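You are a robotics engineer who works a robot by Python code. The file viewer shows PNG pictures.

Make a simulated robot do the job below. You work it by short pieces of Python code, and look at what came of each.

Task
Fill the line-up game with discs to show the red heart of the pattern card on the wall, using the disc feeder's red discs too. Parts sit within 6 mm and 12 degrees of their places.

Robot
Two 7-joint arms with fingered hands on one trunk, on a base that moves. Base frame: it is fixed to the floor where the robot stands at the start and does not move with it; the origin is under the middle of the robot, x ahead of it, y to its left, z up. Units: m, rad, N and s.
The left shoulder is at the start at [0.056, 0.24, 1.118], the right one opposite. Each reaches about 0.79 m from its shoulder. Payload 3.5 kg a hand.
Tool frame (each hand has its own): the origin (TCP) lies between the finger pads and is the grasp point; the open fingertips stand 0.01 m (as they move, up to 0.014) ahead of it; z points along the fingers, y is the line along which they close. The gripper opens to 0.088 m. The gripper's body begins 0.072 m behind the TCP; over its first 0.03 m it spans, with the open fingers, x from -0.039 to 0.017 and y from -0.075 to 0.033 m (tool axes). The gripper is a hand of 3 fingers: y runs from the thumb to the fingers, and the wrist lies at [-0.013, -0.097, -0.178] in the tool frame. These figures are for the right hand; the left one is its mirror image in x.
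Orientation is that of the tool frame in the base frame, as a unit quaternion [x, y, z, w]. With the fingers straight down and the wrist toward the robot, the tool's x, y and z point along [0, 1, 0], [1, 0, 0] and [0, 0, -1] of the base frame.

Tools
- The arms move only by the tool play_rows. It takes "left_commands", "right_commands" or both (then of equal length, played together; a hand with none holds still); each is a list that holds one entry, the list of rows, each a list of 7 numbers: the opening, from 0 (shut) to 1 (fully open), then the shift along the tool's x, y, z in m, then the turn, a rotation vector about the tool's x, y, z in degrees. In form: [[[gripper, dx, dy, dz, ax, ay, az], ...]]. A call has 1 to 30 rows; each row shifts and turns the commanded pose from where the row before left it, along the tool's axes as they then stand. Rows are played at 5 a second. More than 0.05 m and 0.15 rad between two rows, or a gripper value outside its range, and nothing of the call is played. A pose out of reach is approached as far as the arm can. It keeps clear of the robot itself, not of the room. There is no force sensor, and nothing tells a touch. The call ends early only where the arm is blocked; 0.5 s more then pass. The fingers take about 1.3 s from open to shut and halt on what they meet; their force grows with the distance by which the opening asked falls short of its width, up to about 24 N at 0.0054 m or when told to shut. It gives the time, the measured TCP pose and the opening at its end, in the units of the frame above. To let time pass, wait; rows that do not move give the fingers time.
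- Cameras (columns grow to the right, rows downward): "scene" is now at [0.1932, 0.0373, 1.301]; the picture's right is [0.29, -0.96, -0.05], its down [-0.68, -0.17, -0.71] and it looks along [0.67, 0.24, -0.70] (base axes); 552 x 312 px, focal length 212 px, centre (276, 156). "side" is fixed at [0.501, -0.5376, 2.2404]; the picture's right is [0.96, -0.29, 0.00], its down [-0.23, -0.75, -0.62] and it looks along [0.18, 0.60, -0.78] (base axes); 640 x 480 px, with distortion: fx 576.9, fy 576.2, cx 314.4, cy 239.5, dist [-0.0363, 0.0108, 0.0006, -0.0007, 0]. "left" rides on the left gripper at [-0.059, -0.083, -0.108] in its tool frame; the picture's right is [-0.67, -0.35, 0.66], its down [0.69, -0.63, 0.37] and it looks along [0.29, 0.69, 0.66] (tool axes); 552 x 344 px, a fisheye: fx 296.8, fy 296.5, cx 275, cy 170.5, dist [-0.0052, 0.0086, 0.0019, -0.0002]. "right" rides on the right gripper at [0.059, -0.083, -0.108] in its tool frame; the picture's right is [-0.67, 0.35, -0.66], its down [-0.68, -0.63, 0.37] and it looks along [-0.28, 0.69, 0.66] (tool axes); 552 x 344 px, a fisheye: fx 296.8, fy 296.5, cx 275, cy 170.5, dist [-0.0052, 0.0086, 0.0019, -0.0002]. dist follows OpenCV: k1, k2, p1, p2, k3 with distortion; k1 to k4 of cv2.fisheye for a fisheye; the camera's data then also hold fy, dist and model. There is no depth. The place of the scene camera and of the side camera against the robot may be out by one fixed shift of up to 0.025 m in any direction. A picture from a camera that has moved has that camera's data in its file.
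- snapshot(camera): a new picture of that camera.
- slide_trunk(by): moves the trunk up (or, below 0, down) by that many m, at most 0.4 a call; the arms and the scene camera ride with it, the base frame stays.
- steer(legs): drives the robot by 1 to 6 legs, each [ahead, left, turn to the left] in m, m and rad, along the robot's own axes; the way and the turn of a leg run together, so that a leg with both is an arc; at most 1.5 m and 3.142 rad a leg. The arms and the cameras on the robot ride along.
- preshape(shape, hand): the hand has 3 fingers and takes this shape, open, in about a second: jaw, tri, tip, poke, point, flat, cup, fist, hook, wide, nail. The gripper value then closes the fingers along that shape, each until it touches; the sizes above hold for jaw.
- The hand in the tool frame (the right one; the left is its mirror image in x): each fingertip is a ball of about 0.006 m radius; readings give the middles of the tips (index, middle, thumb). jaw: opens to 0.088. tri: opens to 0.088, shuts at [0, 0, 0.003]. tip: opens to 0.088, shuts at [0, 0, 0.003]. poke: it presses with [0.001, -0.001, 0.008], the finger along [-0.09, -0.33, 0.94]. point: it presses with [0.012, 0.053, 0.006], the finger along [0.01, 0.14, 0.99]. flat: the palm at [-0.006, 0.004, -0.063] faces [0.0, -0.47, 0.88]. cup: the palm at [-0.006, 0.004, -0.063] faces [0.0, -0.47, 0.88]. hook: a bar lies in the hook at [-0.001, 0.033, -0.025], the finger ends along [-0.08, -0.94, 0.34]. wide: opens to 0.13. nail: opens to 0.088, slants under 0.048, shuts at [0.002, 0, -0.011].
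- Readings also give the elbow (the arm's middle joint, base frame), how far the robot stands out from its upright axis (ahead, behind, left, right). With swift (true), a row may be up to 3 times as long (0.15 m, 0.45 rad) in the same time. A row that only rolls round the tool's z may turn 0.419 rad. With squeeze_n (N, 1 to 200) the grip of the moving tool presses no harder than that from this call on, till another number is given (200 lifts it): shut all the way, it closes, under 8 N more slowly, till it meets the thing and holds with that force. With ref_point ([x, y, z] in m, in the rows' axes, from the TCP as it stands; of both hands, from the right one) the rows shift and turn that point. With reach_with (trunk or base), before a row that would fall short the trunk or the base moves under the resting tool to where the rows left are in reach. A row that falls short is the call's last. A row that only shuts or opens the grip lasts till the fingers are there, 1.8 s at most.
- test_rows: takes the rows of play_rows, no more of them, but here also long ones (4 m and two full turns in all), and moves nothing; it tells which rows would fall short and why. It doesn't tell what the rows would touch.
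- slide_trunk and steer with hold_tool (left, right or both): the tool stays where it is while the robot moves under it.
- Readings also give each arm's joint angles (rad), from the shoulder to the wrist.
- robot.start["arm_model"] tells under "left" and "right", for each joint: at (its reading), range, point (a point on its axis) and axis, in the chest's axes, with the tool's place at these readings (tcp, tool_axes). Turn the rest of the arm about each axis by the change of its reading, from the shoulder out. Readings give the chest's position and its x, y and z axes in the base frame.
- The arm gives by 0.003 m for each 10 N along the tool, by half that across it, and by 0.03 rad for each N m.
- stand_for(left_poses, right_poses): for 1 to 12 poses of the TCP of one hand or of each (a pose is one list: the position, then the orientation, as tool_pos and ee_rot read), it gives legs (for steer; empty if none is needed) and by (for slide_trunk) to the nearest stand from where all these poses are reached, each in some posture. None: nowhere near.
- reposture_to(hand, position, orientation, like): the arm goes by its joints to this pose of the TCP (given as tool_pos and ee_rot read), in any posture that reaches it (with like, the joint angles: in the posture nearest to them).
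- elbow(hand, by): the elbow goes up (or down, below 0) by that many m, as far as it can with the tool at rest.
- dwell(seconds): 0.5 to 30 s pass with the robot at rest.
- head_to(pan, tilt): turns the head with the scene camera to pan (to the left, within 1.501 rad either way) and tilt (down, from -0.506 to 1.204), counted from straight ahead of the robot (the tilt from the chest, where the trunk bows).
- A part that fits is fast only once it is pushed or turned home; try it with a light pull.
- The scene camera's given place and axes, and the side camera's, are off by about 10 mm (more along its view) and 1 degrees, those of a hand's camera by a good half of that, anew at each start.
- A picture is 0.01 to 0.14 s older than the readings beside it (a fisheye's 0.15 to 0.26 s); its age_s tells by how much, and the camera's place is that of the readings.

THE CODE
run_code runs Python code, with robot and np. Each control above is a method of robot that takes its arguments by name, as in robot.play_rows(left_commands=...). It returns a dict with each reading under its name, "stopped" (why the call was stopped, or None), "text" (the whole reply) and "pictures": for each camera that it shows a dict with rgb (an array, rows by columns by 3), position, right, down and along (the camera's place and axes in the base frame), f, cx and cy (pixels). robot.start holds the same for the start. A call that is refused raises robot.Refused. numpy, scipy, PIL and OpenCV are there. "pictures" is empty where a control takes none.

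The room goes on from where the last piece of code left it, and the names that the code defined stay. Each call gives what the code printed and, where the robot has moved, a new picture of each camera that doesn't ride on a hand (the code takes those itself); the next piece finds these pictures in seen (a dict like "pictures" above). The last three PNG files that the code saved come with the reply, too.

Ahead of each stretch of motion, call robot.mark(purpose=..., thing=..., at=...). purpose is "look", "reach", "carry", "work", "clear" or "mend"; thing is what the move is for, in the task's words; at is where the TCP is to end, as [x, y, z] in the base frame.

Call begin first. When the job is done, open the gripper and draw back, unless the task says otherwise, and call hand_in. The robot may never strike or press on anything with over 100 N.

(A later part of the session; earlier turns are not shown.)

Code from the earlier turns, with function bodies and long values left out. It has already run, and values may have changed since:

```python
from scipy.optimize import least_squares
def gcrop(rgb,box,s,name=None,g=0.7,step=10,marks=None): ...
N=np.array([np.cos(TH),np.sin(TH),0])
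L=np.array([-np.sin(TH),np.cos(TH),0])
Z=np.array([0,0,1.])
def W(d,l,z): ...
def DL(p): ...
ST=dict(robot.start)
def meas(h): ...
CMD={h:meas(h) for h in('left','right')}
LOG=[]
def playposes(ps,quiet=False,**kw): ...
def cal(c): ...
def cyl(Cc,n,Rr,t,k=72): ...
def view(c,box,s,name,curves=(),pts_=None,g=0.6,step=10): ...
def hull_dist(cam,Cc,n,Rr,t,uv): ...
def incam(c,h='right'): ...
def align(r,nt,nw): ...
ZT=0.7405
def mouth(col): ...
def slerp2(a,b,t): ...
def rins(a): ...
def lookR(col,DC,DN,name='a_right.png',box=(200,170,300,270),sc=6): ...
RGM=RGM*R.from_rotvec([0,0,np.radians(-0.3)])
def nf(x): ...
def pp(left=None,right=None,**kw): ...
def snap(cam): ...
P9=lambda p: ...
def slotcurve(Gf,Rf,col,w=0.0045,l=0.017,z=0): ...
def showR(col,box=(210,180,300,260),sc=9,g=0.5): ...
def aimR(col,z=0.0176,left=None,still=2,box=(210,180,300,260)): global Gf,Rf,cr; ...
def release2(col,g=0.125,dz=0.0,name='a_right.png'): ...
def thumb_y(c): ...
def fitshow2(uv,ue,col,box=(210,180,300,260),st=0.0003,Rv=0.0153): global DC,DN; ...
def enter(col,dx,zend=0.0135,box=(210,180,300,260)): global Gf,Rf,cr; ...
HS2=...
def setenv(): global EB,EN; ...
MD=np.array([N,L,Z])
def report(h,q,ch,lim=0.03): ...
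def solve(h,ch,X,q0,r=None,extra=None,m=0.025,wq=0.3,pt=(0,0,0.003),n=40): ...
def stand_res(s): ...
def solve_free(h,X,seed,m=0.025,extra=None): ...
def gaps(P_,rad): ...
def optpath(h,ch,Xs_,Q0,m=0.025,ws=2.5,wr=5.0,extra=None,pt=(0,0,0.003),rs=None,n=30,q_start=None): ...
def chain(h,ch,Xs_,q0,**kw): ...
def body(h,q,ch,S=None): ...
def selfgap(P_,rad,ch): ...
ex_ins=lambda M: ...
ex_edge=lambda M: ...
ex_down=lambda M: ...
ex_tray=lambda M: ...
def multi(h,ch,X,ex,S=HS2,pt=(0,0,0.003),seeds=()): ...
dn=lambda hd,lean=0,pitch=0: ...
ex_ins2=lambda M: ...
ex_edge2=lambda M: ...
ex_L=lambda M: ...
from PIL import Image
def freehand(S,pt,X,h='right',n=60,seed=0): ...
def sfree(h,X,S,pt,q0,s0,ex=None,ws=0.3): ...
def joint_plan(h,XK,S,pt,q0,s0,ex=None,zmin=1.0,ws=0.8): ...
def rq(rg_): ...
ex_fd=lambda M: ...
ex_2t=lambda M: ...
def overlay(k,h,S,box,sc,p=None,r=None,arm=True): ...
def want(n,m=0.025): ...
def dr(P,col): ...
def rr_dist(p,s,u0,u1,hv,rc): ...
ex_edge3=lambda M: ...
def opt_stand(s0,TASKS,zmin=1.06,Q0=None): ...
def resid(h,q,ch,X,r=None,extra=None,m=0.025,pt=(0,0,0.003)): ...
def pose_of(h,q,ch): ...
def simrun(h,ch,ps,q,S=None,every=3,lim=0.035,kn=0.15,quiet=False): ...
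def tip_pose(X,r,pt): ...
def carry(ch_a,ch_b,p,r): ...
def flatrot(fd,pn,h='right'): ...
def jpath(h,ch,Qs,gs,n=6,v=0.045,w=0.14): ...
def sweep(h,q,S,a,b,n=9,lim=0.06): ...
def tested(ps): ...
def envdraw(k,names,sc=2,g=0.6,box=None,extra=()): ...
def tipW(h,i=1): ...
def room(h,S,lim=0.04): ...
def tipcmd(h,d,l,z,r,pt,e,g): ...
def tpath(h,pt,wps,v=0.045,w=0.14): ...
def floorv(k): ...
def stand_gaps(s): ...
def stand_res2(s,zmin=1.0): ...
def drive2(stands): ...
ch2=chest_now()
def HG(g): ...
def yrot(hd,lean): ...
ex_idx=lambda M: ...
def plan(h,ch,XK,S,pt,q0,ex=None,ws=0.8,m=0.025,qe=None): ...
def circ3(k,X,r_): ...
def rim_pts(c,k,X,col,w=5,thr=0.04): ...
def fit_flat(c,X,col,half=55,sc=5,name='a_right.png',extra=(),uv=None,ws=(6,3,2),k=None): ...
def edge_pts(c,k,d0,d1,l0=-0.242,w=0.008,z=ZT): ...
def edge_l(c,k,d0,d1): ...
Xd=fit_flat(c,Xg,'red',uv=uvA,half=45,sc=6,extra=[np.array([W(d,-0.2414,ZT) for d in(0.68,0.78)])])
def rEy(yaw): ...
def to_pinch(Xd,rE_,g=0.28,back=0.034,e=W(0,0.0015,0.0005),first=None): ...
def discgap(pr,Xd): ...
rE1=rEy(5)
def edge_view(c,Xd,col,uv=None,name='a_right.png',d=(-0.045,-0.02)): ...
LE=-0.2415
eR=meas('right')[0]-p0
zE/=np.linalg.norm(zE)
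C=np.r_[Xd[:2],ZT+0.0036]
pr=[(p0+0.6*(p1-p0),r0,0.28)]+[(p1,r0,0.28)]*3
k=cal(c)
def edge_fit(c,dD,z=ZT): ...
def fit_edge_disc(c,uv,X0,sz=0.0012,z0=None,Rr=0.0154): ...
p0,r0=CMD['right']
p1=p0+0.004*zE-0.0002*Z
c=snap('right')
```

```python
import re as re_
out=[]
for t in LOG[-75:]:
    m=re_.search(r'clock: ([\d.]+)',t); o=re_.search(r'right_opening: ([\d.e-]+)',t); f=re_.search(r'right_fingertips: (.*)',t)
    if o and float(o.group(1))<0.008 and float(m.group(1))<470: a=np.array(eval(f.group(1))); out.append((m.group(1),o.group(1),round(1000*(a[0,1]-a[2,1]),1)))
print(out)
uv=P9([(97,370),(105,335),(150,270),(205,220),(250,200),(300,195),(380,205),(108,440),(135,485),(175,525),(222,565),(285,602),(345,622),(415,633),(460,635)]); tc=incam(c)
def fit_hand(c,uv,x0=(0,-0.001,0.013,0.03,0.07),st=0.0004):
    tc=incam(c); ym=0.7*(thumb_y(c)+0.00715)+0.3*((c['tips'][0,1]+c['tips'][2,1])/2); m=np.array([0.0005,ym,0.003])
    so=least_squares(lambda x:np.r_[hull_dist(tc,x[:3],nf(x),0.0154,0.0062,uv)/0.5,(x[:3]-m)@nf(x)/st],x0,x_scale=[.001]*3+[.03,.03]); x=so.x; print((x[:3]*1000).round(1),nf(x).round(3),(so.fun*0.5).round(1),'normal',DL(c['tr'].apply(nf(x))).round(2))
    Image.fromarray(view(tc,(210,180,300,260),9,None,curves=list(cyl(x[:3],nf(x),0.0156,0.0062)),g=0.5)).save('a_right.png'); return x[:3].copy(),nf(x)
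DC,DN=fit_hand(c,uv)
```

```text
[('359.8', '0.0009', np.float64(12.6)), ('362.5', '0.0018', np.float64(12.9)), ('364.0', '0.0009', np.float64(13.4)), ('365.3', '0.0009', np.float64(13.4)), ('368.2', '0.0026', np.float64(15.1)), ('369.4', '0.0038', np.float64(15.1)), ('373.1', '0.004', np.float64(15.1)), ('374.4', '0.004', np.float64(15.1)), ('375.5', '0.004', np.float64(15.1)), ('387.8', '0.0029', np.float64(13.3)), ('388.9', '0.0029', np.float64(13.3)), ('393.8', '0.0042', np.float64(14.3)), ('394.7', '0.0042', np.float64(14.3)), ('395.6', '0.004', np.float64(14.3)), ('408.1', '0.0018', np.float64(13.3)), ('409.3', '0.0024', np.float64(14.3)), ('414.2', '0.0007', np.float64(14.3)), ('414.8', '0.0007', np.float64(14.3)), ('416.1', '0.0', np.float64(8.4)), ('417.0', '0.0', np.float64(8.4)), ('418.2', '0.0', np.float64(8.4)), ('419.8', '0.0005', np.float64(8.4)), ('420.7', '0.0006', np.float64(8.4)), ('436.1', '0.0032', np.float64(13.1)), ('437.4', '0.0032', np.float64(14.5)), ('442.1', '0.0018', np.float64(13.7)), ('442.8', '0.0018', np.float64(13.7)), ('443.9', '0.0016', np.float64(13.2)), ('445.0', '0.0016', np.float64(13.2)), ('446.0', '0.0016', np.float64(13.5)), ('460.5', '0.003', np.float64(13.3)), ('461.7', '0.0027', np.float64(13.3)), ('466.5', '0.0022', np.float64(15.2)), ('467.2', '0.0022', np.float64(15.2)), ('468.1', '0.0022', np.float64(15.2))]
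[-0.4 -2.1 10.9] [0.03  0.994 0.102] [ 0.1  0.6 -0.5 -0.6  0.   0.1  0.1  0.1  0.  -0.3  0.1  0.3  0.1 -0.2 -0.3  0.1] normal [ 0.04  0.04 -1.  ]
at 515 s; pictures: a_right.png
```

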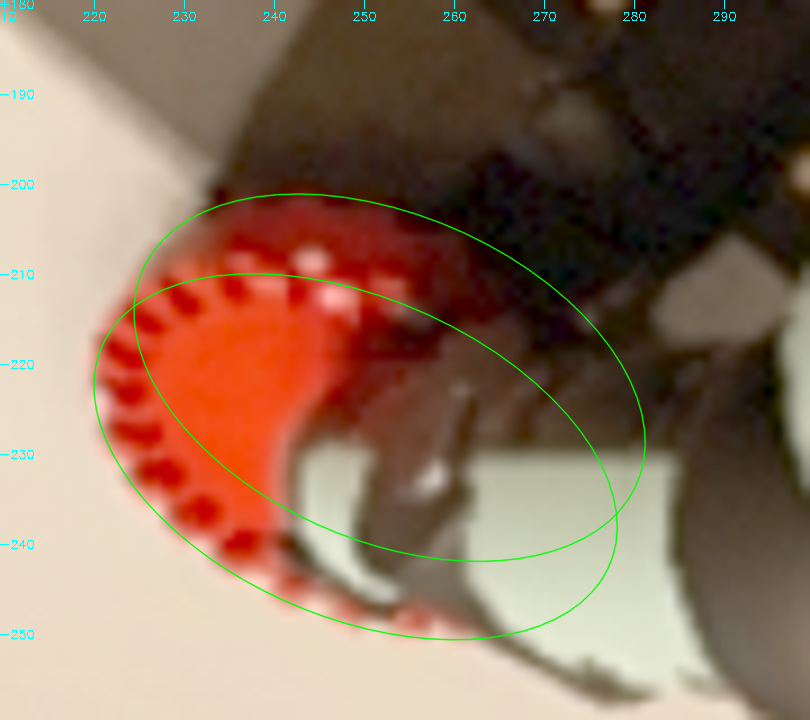

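```python
def carry_plan(col,DC,DN,lean=17,z=0.0215,back=False):
    rI=align(rins(lean),DN,RGM.apply([1,0,0])); p0,r0=CMD['right']; C0=p0+r0.apply(DC); m=mouth(col); d0=DL(C0)[0]; l=DL(m)[1]; S_=lambda t:slerp2(r0,rI,t)
    w=[(C0+0.012*Z-0.0025*L,r0,0.0,0.008)]
    if not back: w+=[(W(d0+0.004,-0.222,0.80),S_(0.15),0.0),(W(0.765,-0.19,0.89),S_(0.48),0.0),(W(0.80,min(l,-0.08)-0.02,0.968),S_(0.84),0.0)]
    else: w+=[(W(d0-0.002,-0.232,0.80),S_(0.06),0.0),(W(0.925,-0.228,0.90),S_(0.3),0.0),(W(0.89,-0.21,0.975),S_(0.62),0.0),(W(0.86,min(l,-0.08)-0.02,0.98),S_(0.9),0.0)]
    w+=[(m+(z+0.012)*Z,rI,0.0,0.03),(m+z*Z,rI,0.0,0.012)]
    pr=tpath('right',DC,[(a[0]-ERI*(i>=len(w)-2),)+tuple(a[1:]) for i,a in enumerate(w)]); return pr+pr[-1:]*2
ERI=W(-0.0005,0.002,0.0); HDISC=lambda DC:np.vstack([[np.r_[DC,0.016]],HS2[1:]])
pr=carry_plan(4,DC,DN); Q=simrun('right',ch2,pr,ST['right_joint angles'],HDISC(DC),every=2,kn=0.05)
print([int(1000*gaps(*body('right',q,ch2)[2:])[:,EN.index('grid')].min()) for q in Q])
```

```text
0 tcp [ 0.733 -0.256  0.751] q [-0.35  1.07  0.06  1.61  2.34 -0.92  1.88] elbow [ 0.48 -0.54  0.99] 
2 tcp [ 0.736 -0.242  0.784] q [-0.38  1.2   0.09  1.75  2.19 -0.85  1.95] elbow [ 0.5  -0.55  1.02] 
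4 tcp [ 0.745 -0.223  0.826] q [-0.42  1.39  0.14  1.88  2.   -0.78  2.06] elbow [ 0.52 -0.55  1.08] 
6 tcp [ 0.758 -0.21   0.867] q [-0.46  1.56  0.24  1.96  1.85 -0.79  2.14] elbow [ 0.55 -0.54  1.12] 
8 tcp [ 0.772 -0.195  0.905] q [-0.47  1.69  0.34  2.01  1.73 -0.87  2.2 ] elbow [ 0.56 -0.52  1.16] 
10 tcp [ 0.782 -0.174  0.946] q [-0.43  1.82  0.41  2.04  1.65 -0.99  2.24] elbow [ 0.57 -0.5   1.19] 
12 tcp [ 0.796 -0.152  0.975] q [-0.39  2.    0.4   2.04  1.56 -0.98  2.22] elbow [ 0.59 -0.47  1.23] 
14 tcp [ 0.839 -0.131  0.974] q [-0.55  2.27  0.4   1.9   1.38 -0.77  2.18] elbow [ 0.6  -0.4   1.28] 
16 tcp [ 0.857 -0.125  0.956] q [-0.69  2.35  0.45  1.84  1.19 -0.72  2.25] elbow [ 0.61 -0.38  1.27] 
18 tcp [ 0.857 -0.125  0.956] q [-0.7   2.34  0.47  1.84  1.19 -0.73  2.24] elbow [ 0.61 -0.38  1.27] 
least room {'table': (34, 3, 2), 'grid': (-1, 0, 16)}
[107, 106, 99, 93, 87, 80, 72, 64, 51, 38, 39, 47, 45, 36, 18, 10, -1, -1, -1]
at 515 s; pictures: none, as the robot has not moved
```

```python
col=4; pr=carry_plan(col,DC,DN,lean=22); Q=simrun('right',ch2,pr,ST['right_joint angles'],HDISC(DC),every=20,kn=0.05)
if tested({'right':pr}):
    robot.mark(purpose='carry',thing='red disc to column 4',at=[float(a) for a in pr[-1][0]])
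    pp(right=pr,squeeze_n=6); cr,Gf,Rf,p=lookR(col,DC,DN,name=None); showR(col,g=0.45); print(cr['tips'][[0,2]].tolist()); gcrop(cr['rgb'],(0,0,552,344),2,'a_2.png',g=0.6,step=50)
```

```text
0 tcp [ 0.733 -0.256  0.751] q [-0.35  1.07  0.06  1.61  2.34 -0.92  1.88] elbow [ 0.48 -0.54  0.99] 
18 tcp [ 0.857 -0.126  0.955] q [-0.7   2.29  0.46  1.86  1.08 -0.66  2.32] elbow [ 0.61 -0.4   1.27] 
least room {'table': (34, 3, 2), 'grid': (-1, 0, 16)}
right n 19 t 518.5 dlz [ 0.857  -0.1233  0.9538] err mm [-0.4  2.5 -1.6] deg [-0.2   0.09  0.15] open 0.0001 j [-0.75  2.25  0.54  1.87  1.09 -0.7   2.3 ]
game fit: off mm [ 0.3  0.  -0.7] rot deg [ 0.04  0.   -0.15] n 293 rms 0.35
disc vs mouth mm [ 0.   0.5 20.6] yaw,tilt deg [-0.1  0.1]
tips in game [[7.5, -0.4, 29.0], [-7.1, 0.0, 28.2]]
[[0.0021, 0.0061, 0.0036], [0.0018, -0.0085, 0.003]]
at 519 s; pictures: scene, side, a_right.png, a_2.png
```

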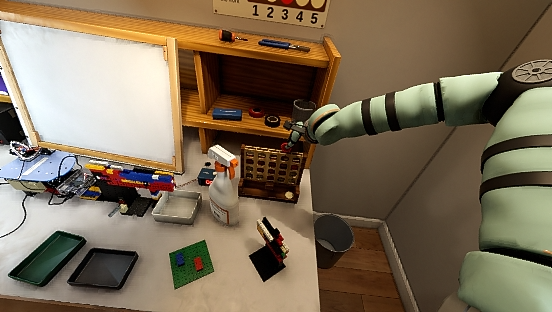

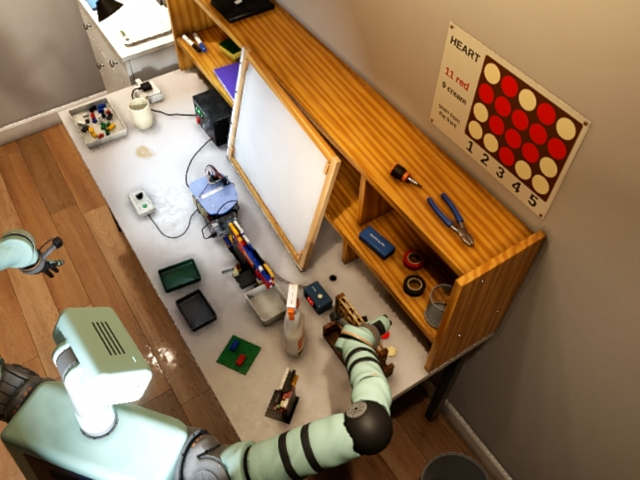

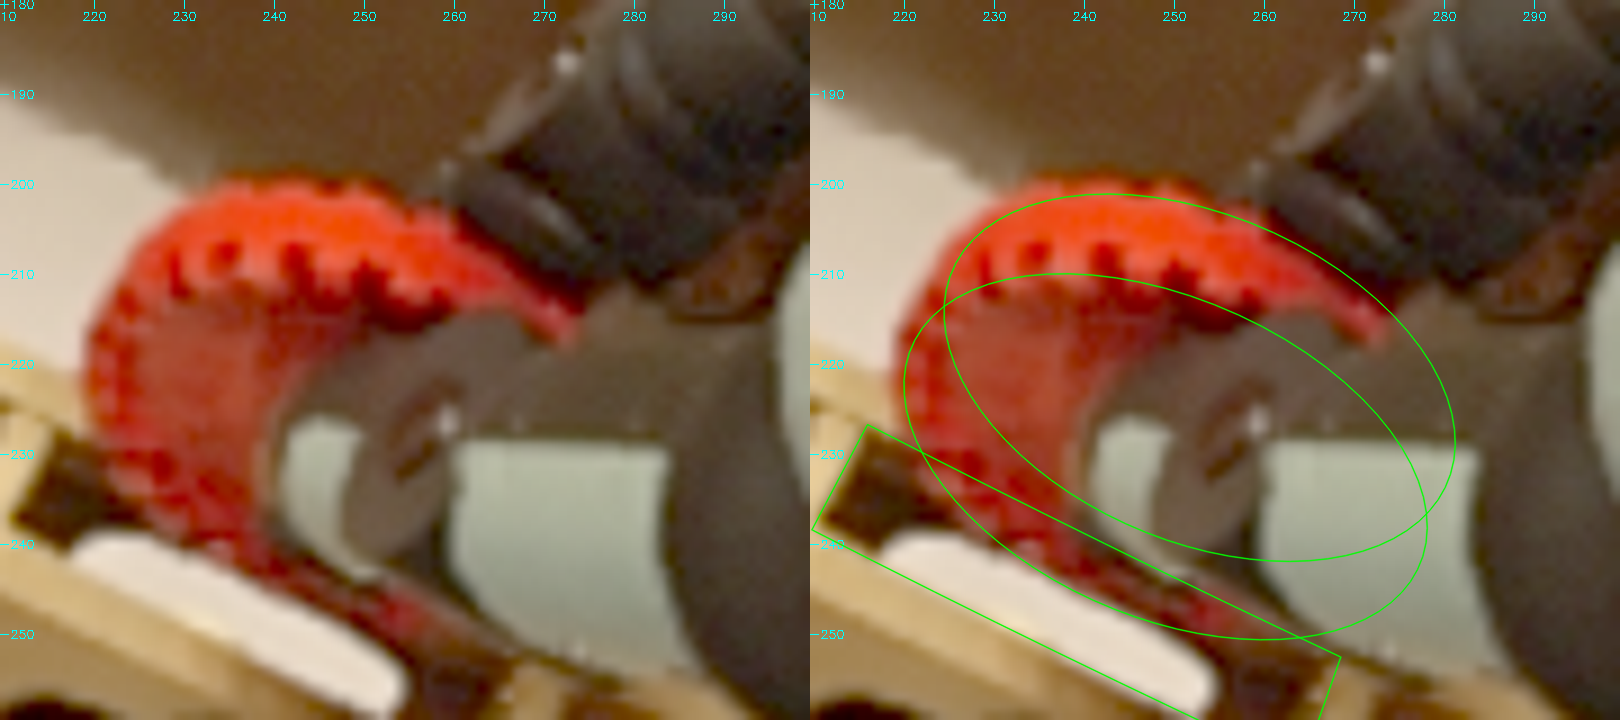

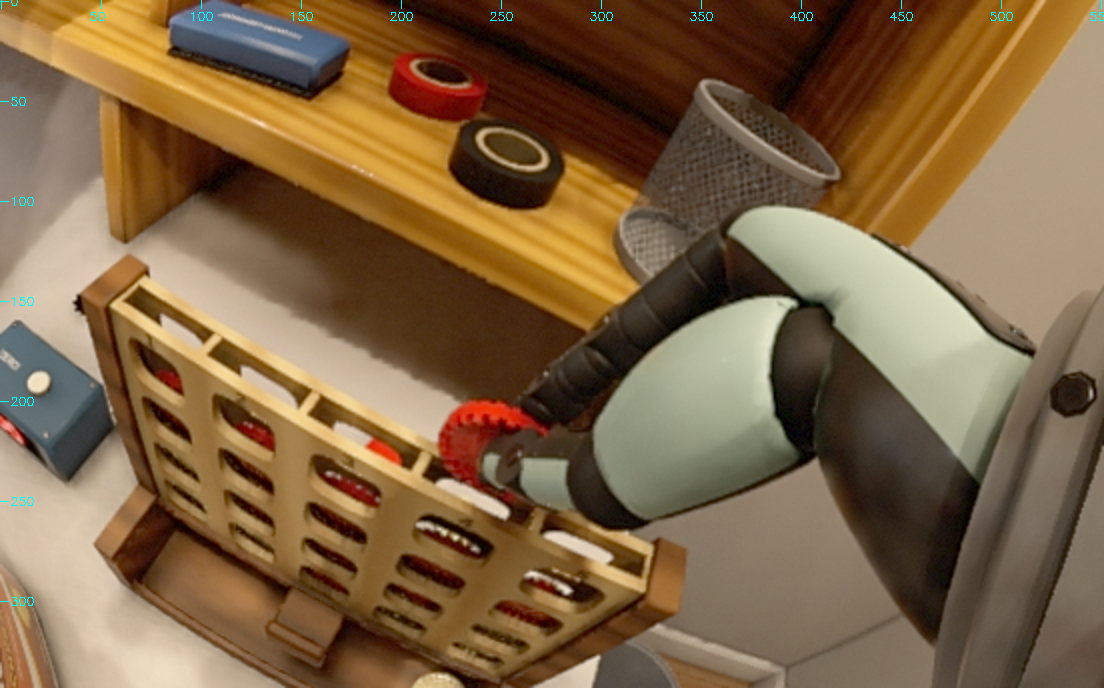

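```python
fitshow2(P9([(84,370),(88,330),(108,285),(140,240),(185,200),(230,178),(290,173),(350,176),(400,190),(450,210),(88,420),(105,480),(140,526),(270,592),(400,641)]),P9([(175,256),(225,243),(295,245),(372,262),(440,290)]),col)
```

```text
thumb y -7.8 mid -0.8
0.0156 [ 0.7 -2.2 10.9] [0.005 0.985 0.171] 8.5 [-0.6  0.1  0.3 -0.2 -0.1  0.3 -0.1  0.1 -0.2 -0.4 -0.5  0.7  0.8 -1.3  0.4  0.2  0.3  0.2  0.2  0.2  0.1]
disc vs mouth mm [ 0.   1.5 21. ] yaw,tilt deg [ 0.1 -4.1]
lowest points [array([2. , 2.1, 5.3]), array([-4.2,  2.1,  5.7])]
0.0153 [ 1.  -2.3 10.8] [-0.006  0.983  0.186] 8.4 [-0.6  0.1  0.4 -0.1 -0.1  0.3 -0.1  0.1 -0.2 -0.3 -0.5  0.6  0.8 -1.3  0.6  0.1  0.2  0.1  0.1  0.2  0. ]
disc vs mouth mm [-0.1  1.8 21.2] yaw,tilt deg [-0.1 -5.2]
lowest points [array([1.6, 2.4, 5.4]), array([-4.6,  2.4,  6. ])]
tips in game [[7.5, -0.4, 29.0], [-7.1, 0.0, 28.2]]
at 519 s; pictures: a_right.png
```

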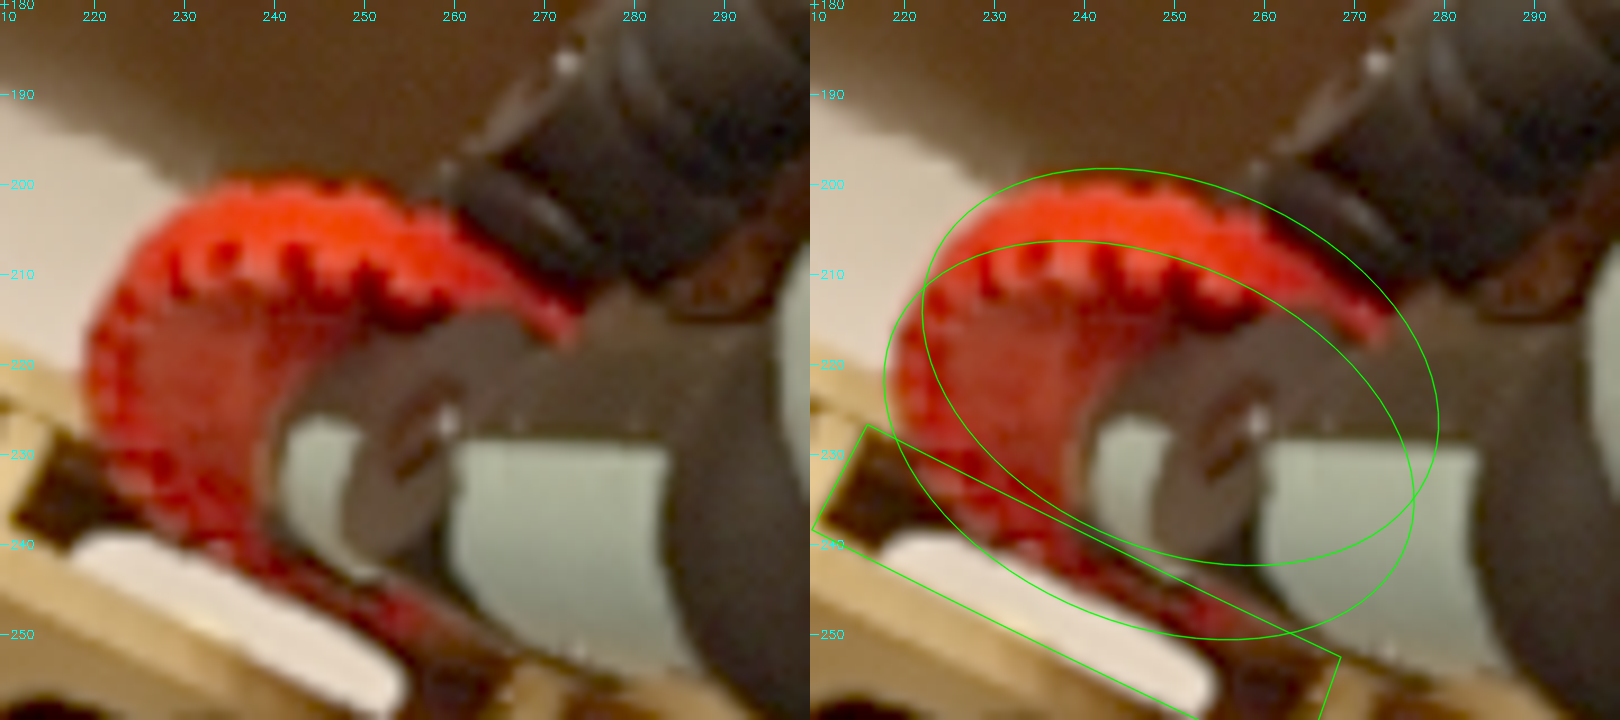

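```python
DC=np.array([0.0007,-0.0021,0.0109]); DN=nf([0,0,0,0.005,0.155]); print(np.ptp(RGM.inv().apply(slotcurve(Gf,Rf,col)-Gf),axis=0))
robot.mark(purpose='carry',thing='red disc to column 4',at=[float(a) for a in mouth(col)+0.028*Z])
p=aimR(col,z=0.018); print(cr['tips'][[0,2]].tolist(),thumb_y(cr))
```

```text
[0.0091 0.034  0.    ]
error now [-0.8  2.5 -0.9] move [-2.  -1.5 -3. ]
right n 3 t 519.4 dlz [ 0.8538 -0.1233  0.9508] err mm [-0.3  2.  -0.2] deg [ 0.11 -0.03 -0.  ] open 0.0001 j [-0.78  2.24  0.56  1.91  0.95 -0.75  2.42]
game fit: off mm [0.6 0.4 0.6] rot deg [ 0.05 -0.   -0.06] n 258 rms 0.3
disc vs mouth mm [-3.   1.1 16.7] yaw,tilt deg [ 0.1 -0.2]
tips in game [[4.1, -0.7, 25.0], [-11.2, -0.9, 22.9]]
[[0.0021, 0.0061, 0.0036], [0.0011, -0.0093, 0.0032]] -0.008157976952624837
at 520 s; pictures: scene, side, a_right.png
```

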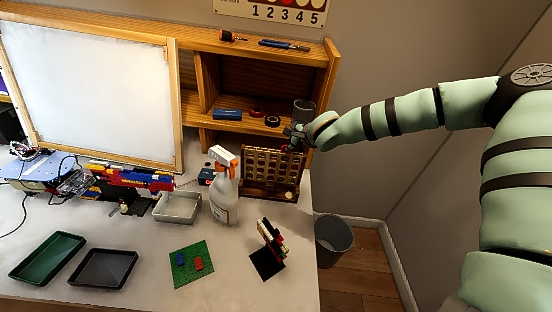

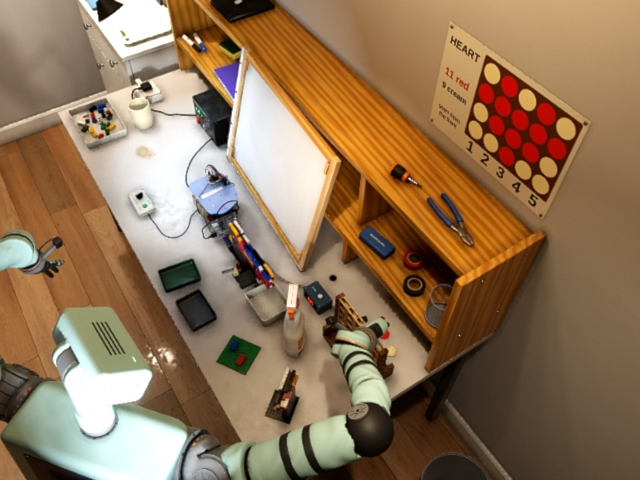

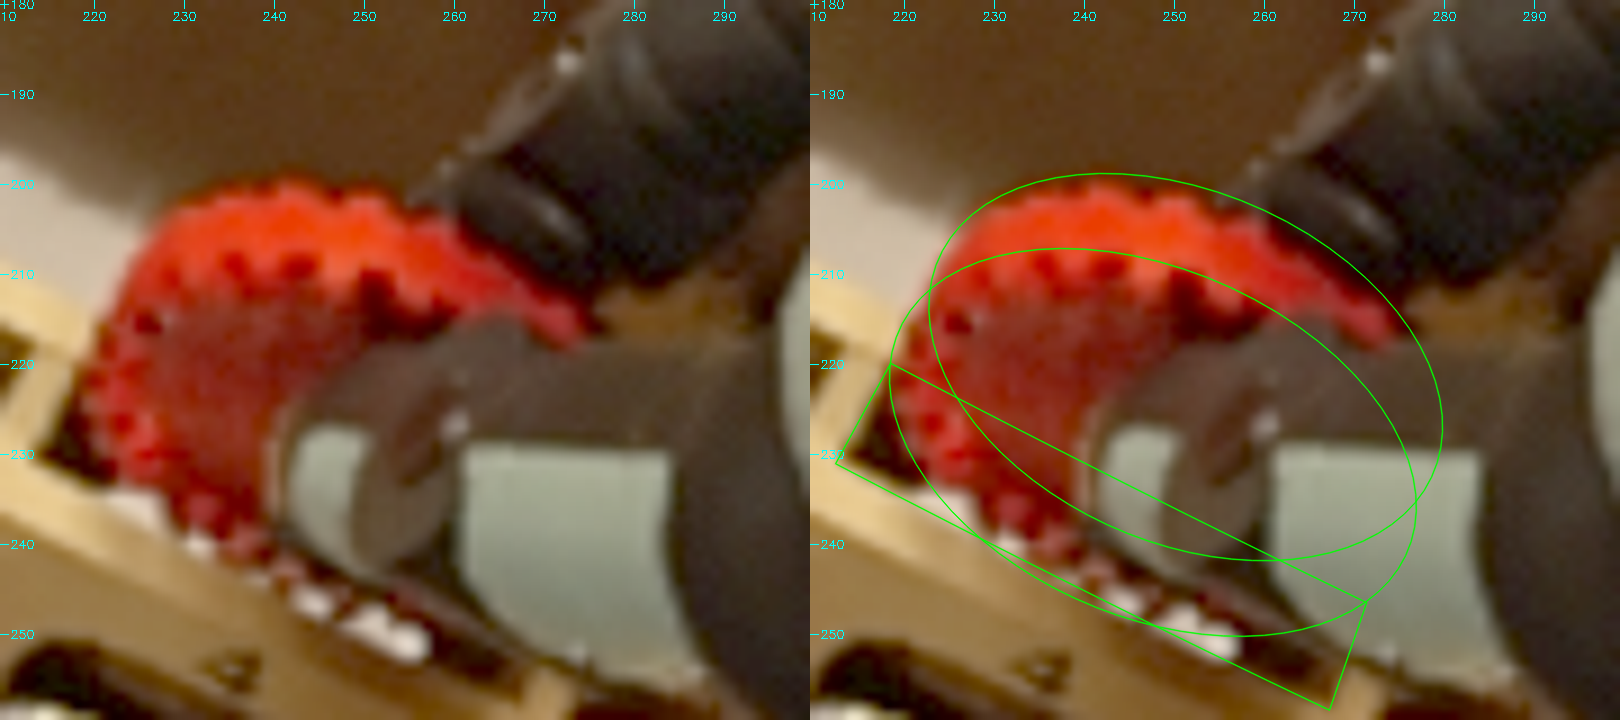

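```python
fitshow2(P9([(88,375),(100,335),(120,285),(148,238),(185,202),(235,184),(290,178),(350,187),(400,200),(450,215),(92,425),(108,472),(135,494),(165,522),(225,562),(275,590),(335,610),(395,625)]),P9([(170,268),(235,255),(298,257),(372,272),(440,298)]),col)
```

```text
thumb y -8.2 mid -1.2
0.0156 [ 0.5 -2.1 10.4] [0.053 0.99  0.128] 5.9 [-0.4 -0.5 -0.1 -0.3  0.3  0.3  0.2 -0.3 -0.6 -0.3  0.1  0.9  0.1 -0.1 -0.4 -0.1 -0.2  0.1  0.3  0.4  0.3  0.3  0.3  0.1]
disc vs mouth mm [-3.   0.8 17.1] yaw,tilt deg [2.2 2.1]
lowest points [array([0.6, 1.4, 1.6]), array([-5.6,  1.1,  1.4])]
0.0153 [ 0.8 -2.2 10.4] [0.044 0.989 0.141] 5.3 [-0.3 -0.5 -0.1 -0.2  0.3  0.3  0.2 -0.3 -0.5 -0.2  0.1  0.9  0.  -0.1 -0.4 -0.1 -0.2  0.2  0.3  0.3  0.3  0.3  0.3  0.1]
disc vs mouth mm [-3.1  1.1 17.2] yaw,tilt deg [2.  1.3]
lowest points [array([0.3, 1.6, 1.7]), array([-5.9,  1.4,  1.5])]
tips in game [[4.1, -0.7, 25.0], [-11.2, -0.9, 22.9]]
at 520 s; pictures: a_right.png
```

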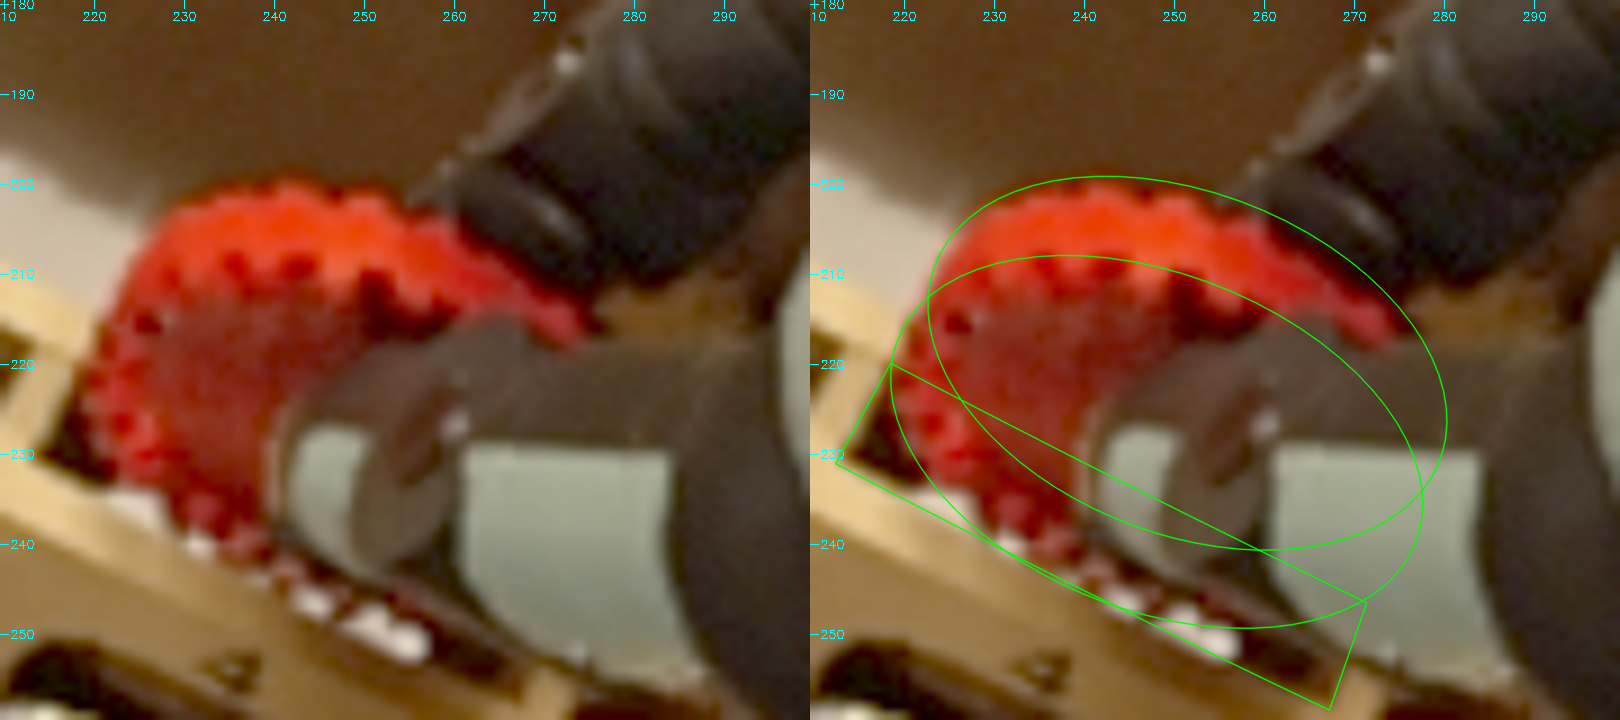

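```python
p0,r0=CMD['right']; q=p0+0.0018*N-0.0009*L
robot.mark(purpose='carry',thing='red disc to column 4',at=[float(a) for a in q])
pp(right=[(q,r0,0.0)]*3); cr,Gf,Rf,p=lookR(col,DC,DN,name=None); showR(col,g=0.45); print(thumb_y(cr))
```

```text
right n 3 t 520.5 dlz [ 0.8558 -0.1246  0.9501] err mm [-0.2  1.5 -0.9] deg [ 0.27 -0.01  0.03] open 0.0001 j [-0.78  2.23  0.56  1.9   0.96 -0.74  2.4 ]
game fit: off mm [-0.1  0.9 -0.2] rot deg [ 0.07 -0.   -0.06] n 275 rms 0.36
disc vs mouth mm [-0.5 -0.7 17.4] yaw,tilt deg [2.  1.1]
tips in game [[6.7, -2.5, 25.2], [-8.6, -2.7, 23.1]]
-0.008159973368841545
at 521 s; pictures: scene, side, a_right.png
```

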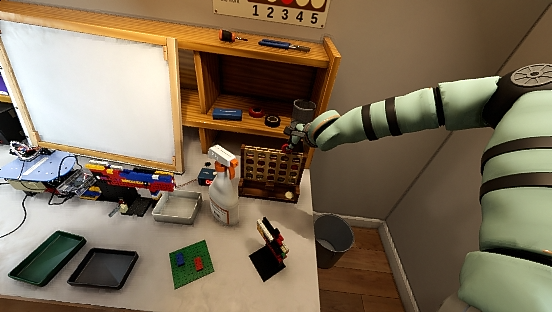

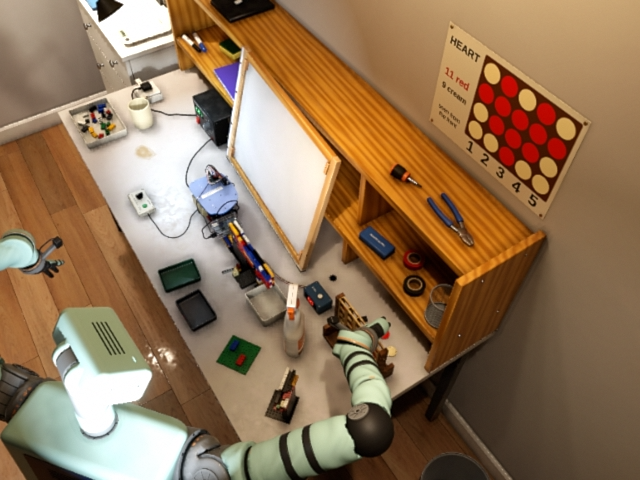

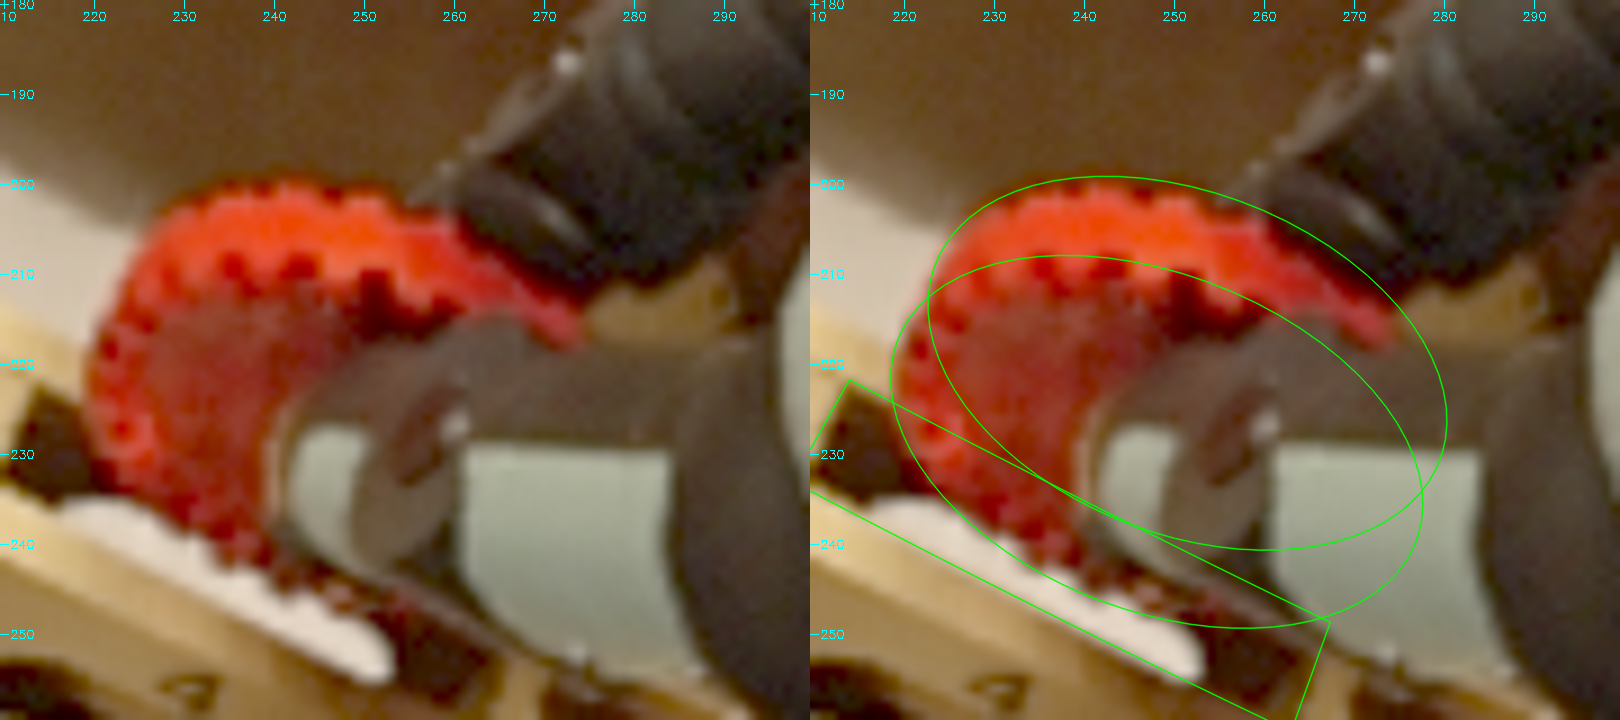

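```python
p=enter(col,-0.0011,zend=0.0128)
```

```text
disc vs mouth mm [-0.5 -0.7 17.4] yaw,tilt deg [2.  1.1]
right n 5 t 522.0 dlz [ 0.8539 -0.1251  0.9452] err mm [-1.   0.6 -1.2] deg [ 0.27 -0.01  0.03] open 0.0001 j [-0.8   2.24  0.56  1.9   0.93 -0.74  2.43]
game fit: off mm [-0.7 -0.2 -0.8] rot deg [ 0.04 -0.   -0.08] n 249 rms 0.31
disc vs mouth mm [-1.8 -0.1 13.1] yaw,tilt deg [2.  1.1]
[[0.0021, 0.0061, 0.0036], [0.0011, -0.0093, 0.0032]] -0.008159681762545902
at 522 s; pictures: scene, side, a_right.png
```

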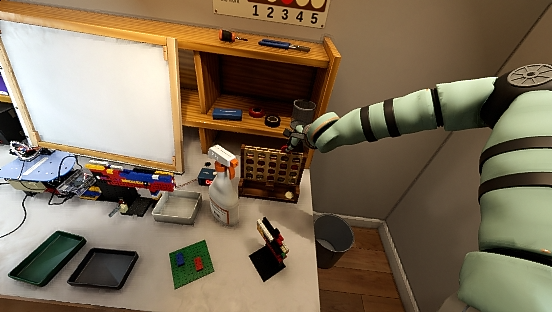

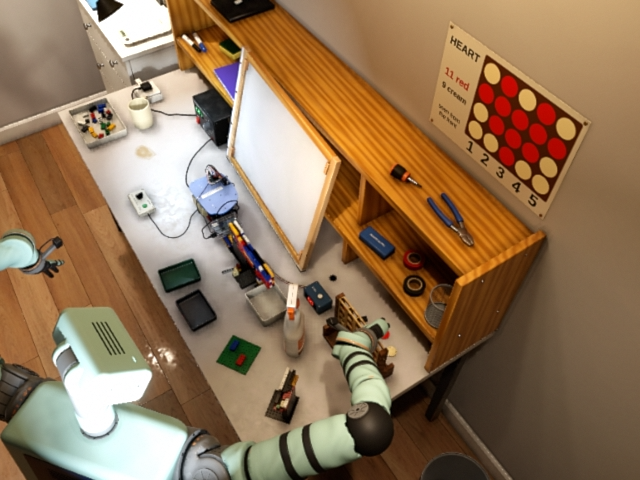

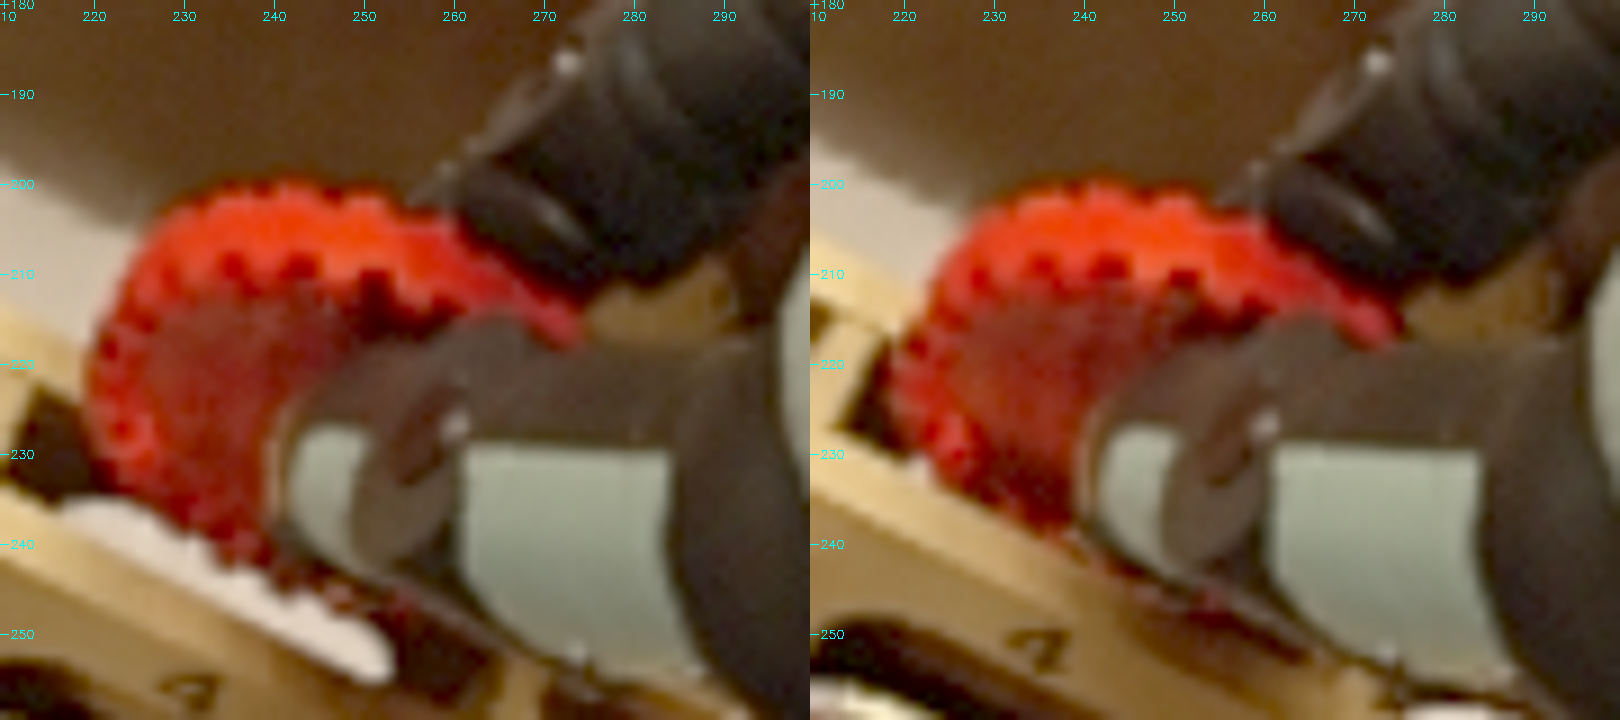

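```python
p=enter(col,0.0,zend=0.0075)
```

```text
disc vs mouth mm [-1.8 -0.1 13.1] yaw,tilt deg [2.  1.1]
right n 4 t 523.3 dlz [ 0.8533 -0.1253  0.9409] err mm [-1.6  0.2  0.1] deg [ 0.11 -0.03 -0.  ] open 0.0001 j [-0.83  2.25  0.57  1.9   0.9  -0.74  2.46]
game fit: off mm [-1.2  0.2  1.2] rot deg [ 0.03 -0.01 -0.05] n 236 rms 0.31
disc vs mouth mm [-1.9 -0.7  6.7] yaw,tilt deg [2.  1.3]
[[0.0021, 0.0061, 0.0036], [0.0011, -0.0093, 0.0032]] -0.008170808283233135
at 523 s; pictures: scene, side, a_right.png
```

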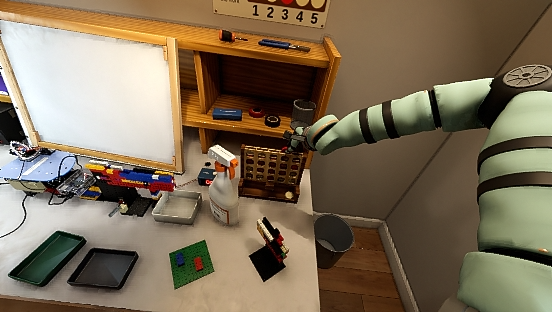

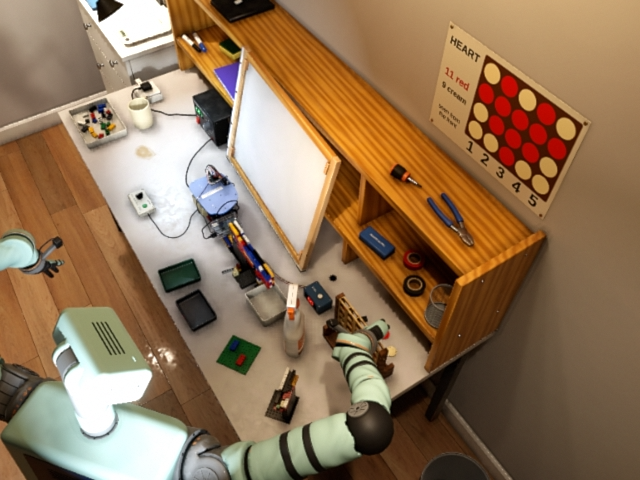

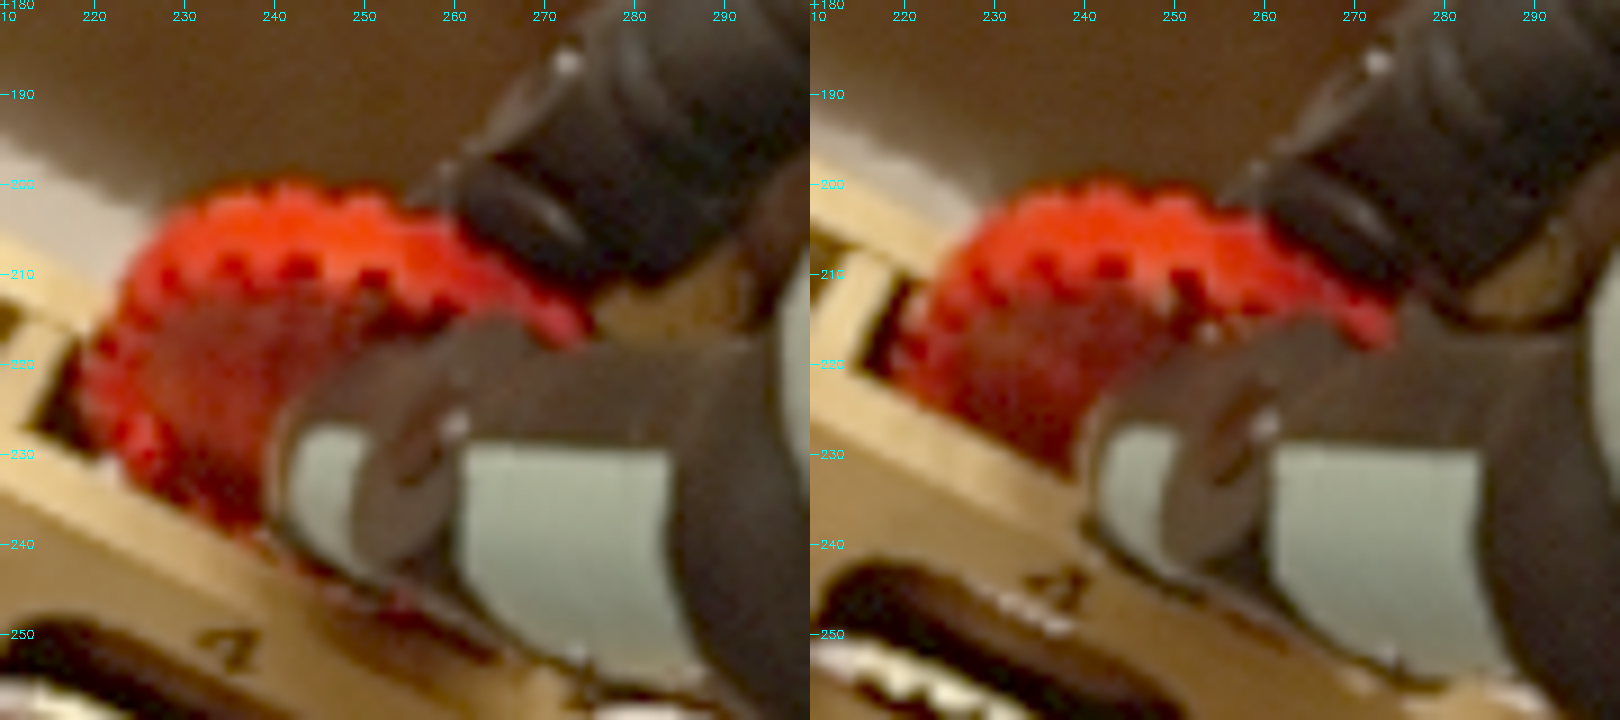

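```python
c=release2(col,g=0.17); print(DL(CMD['right'][0]),(MD@CMD['right'][1].as_matrix()).round(2))
```

```text
game fit: off mm [-1.   0.1  1. ] rot deg [ 0.03 -0.01 -0.11] n 237 rms 0.31
[[0.0004, 0.0147, 0.0028], [0.0001, -0.0148, 0.0015]]
[ 0.8549 -0.1256  0.9408] [[ 0.01  0.99  0.15]
 [ 0.93 -0.07  0.37]
 [ 0.38  0.14 -0.92]]
at 525 s; pictures: scene, side, a_right.png
```

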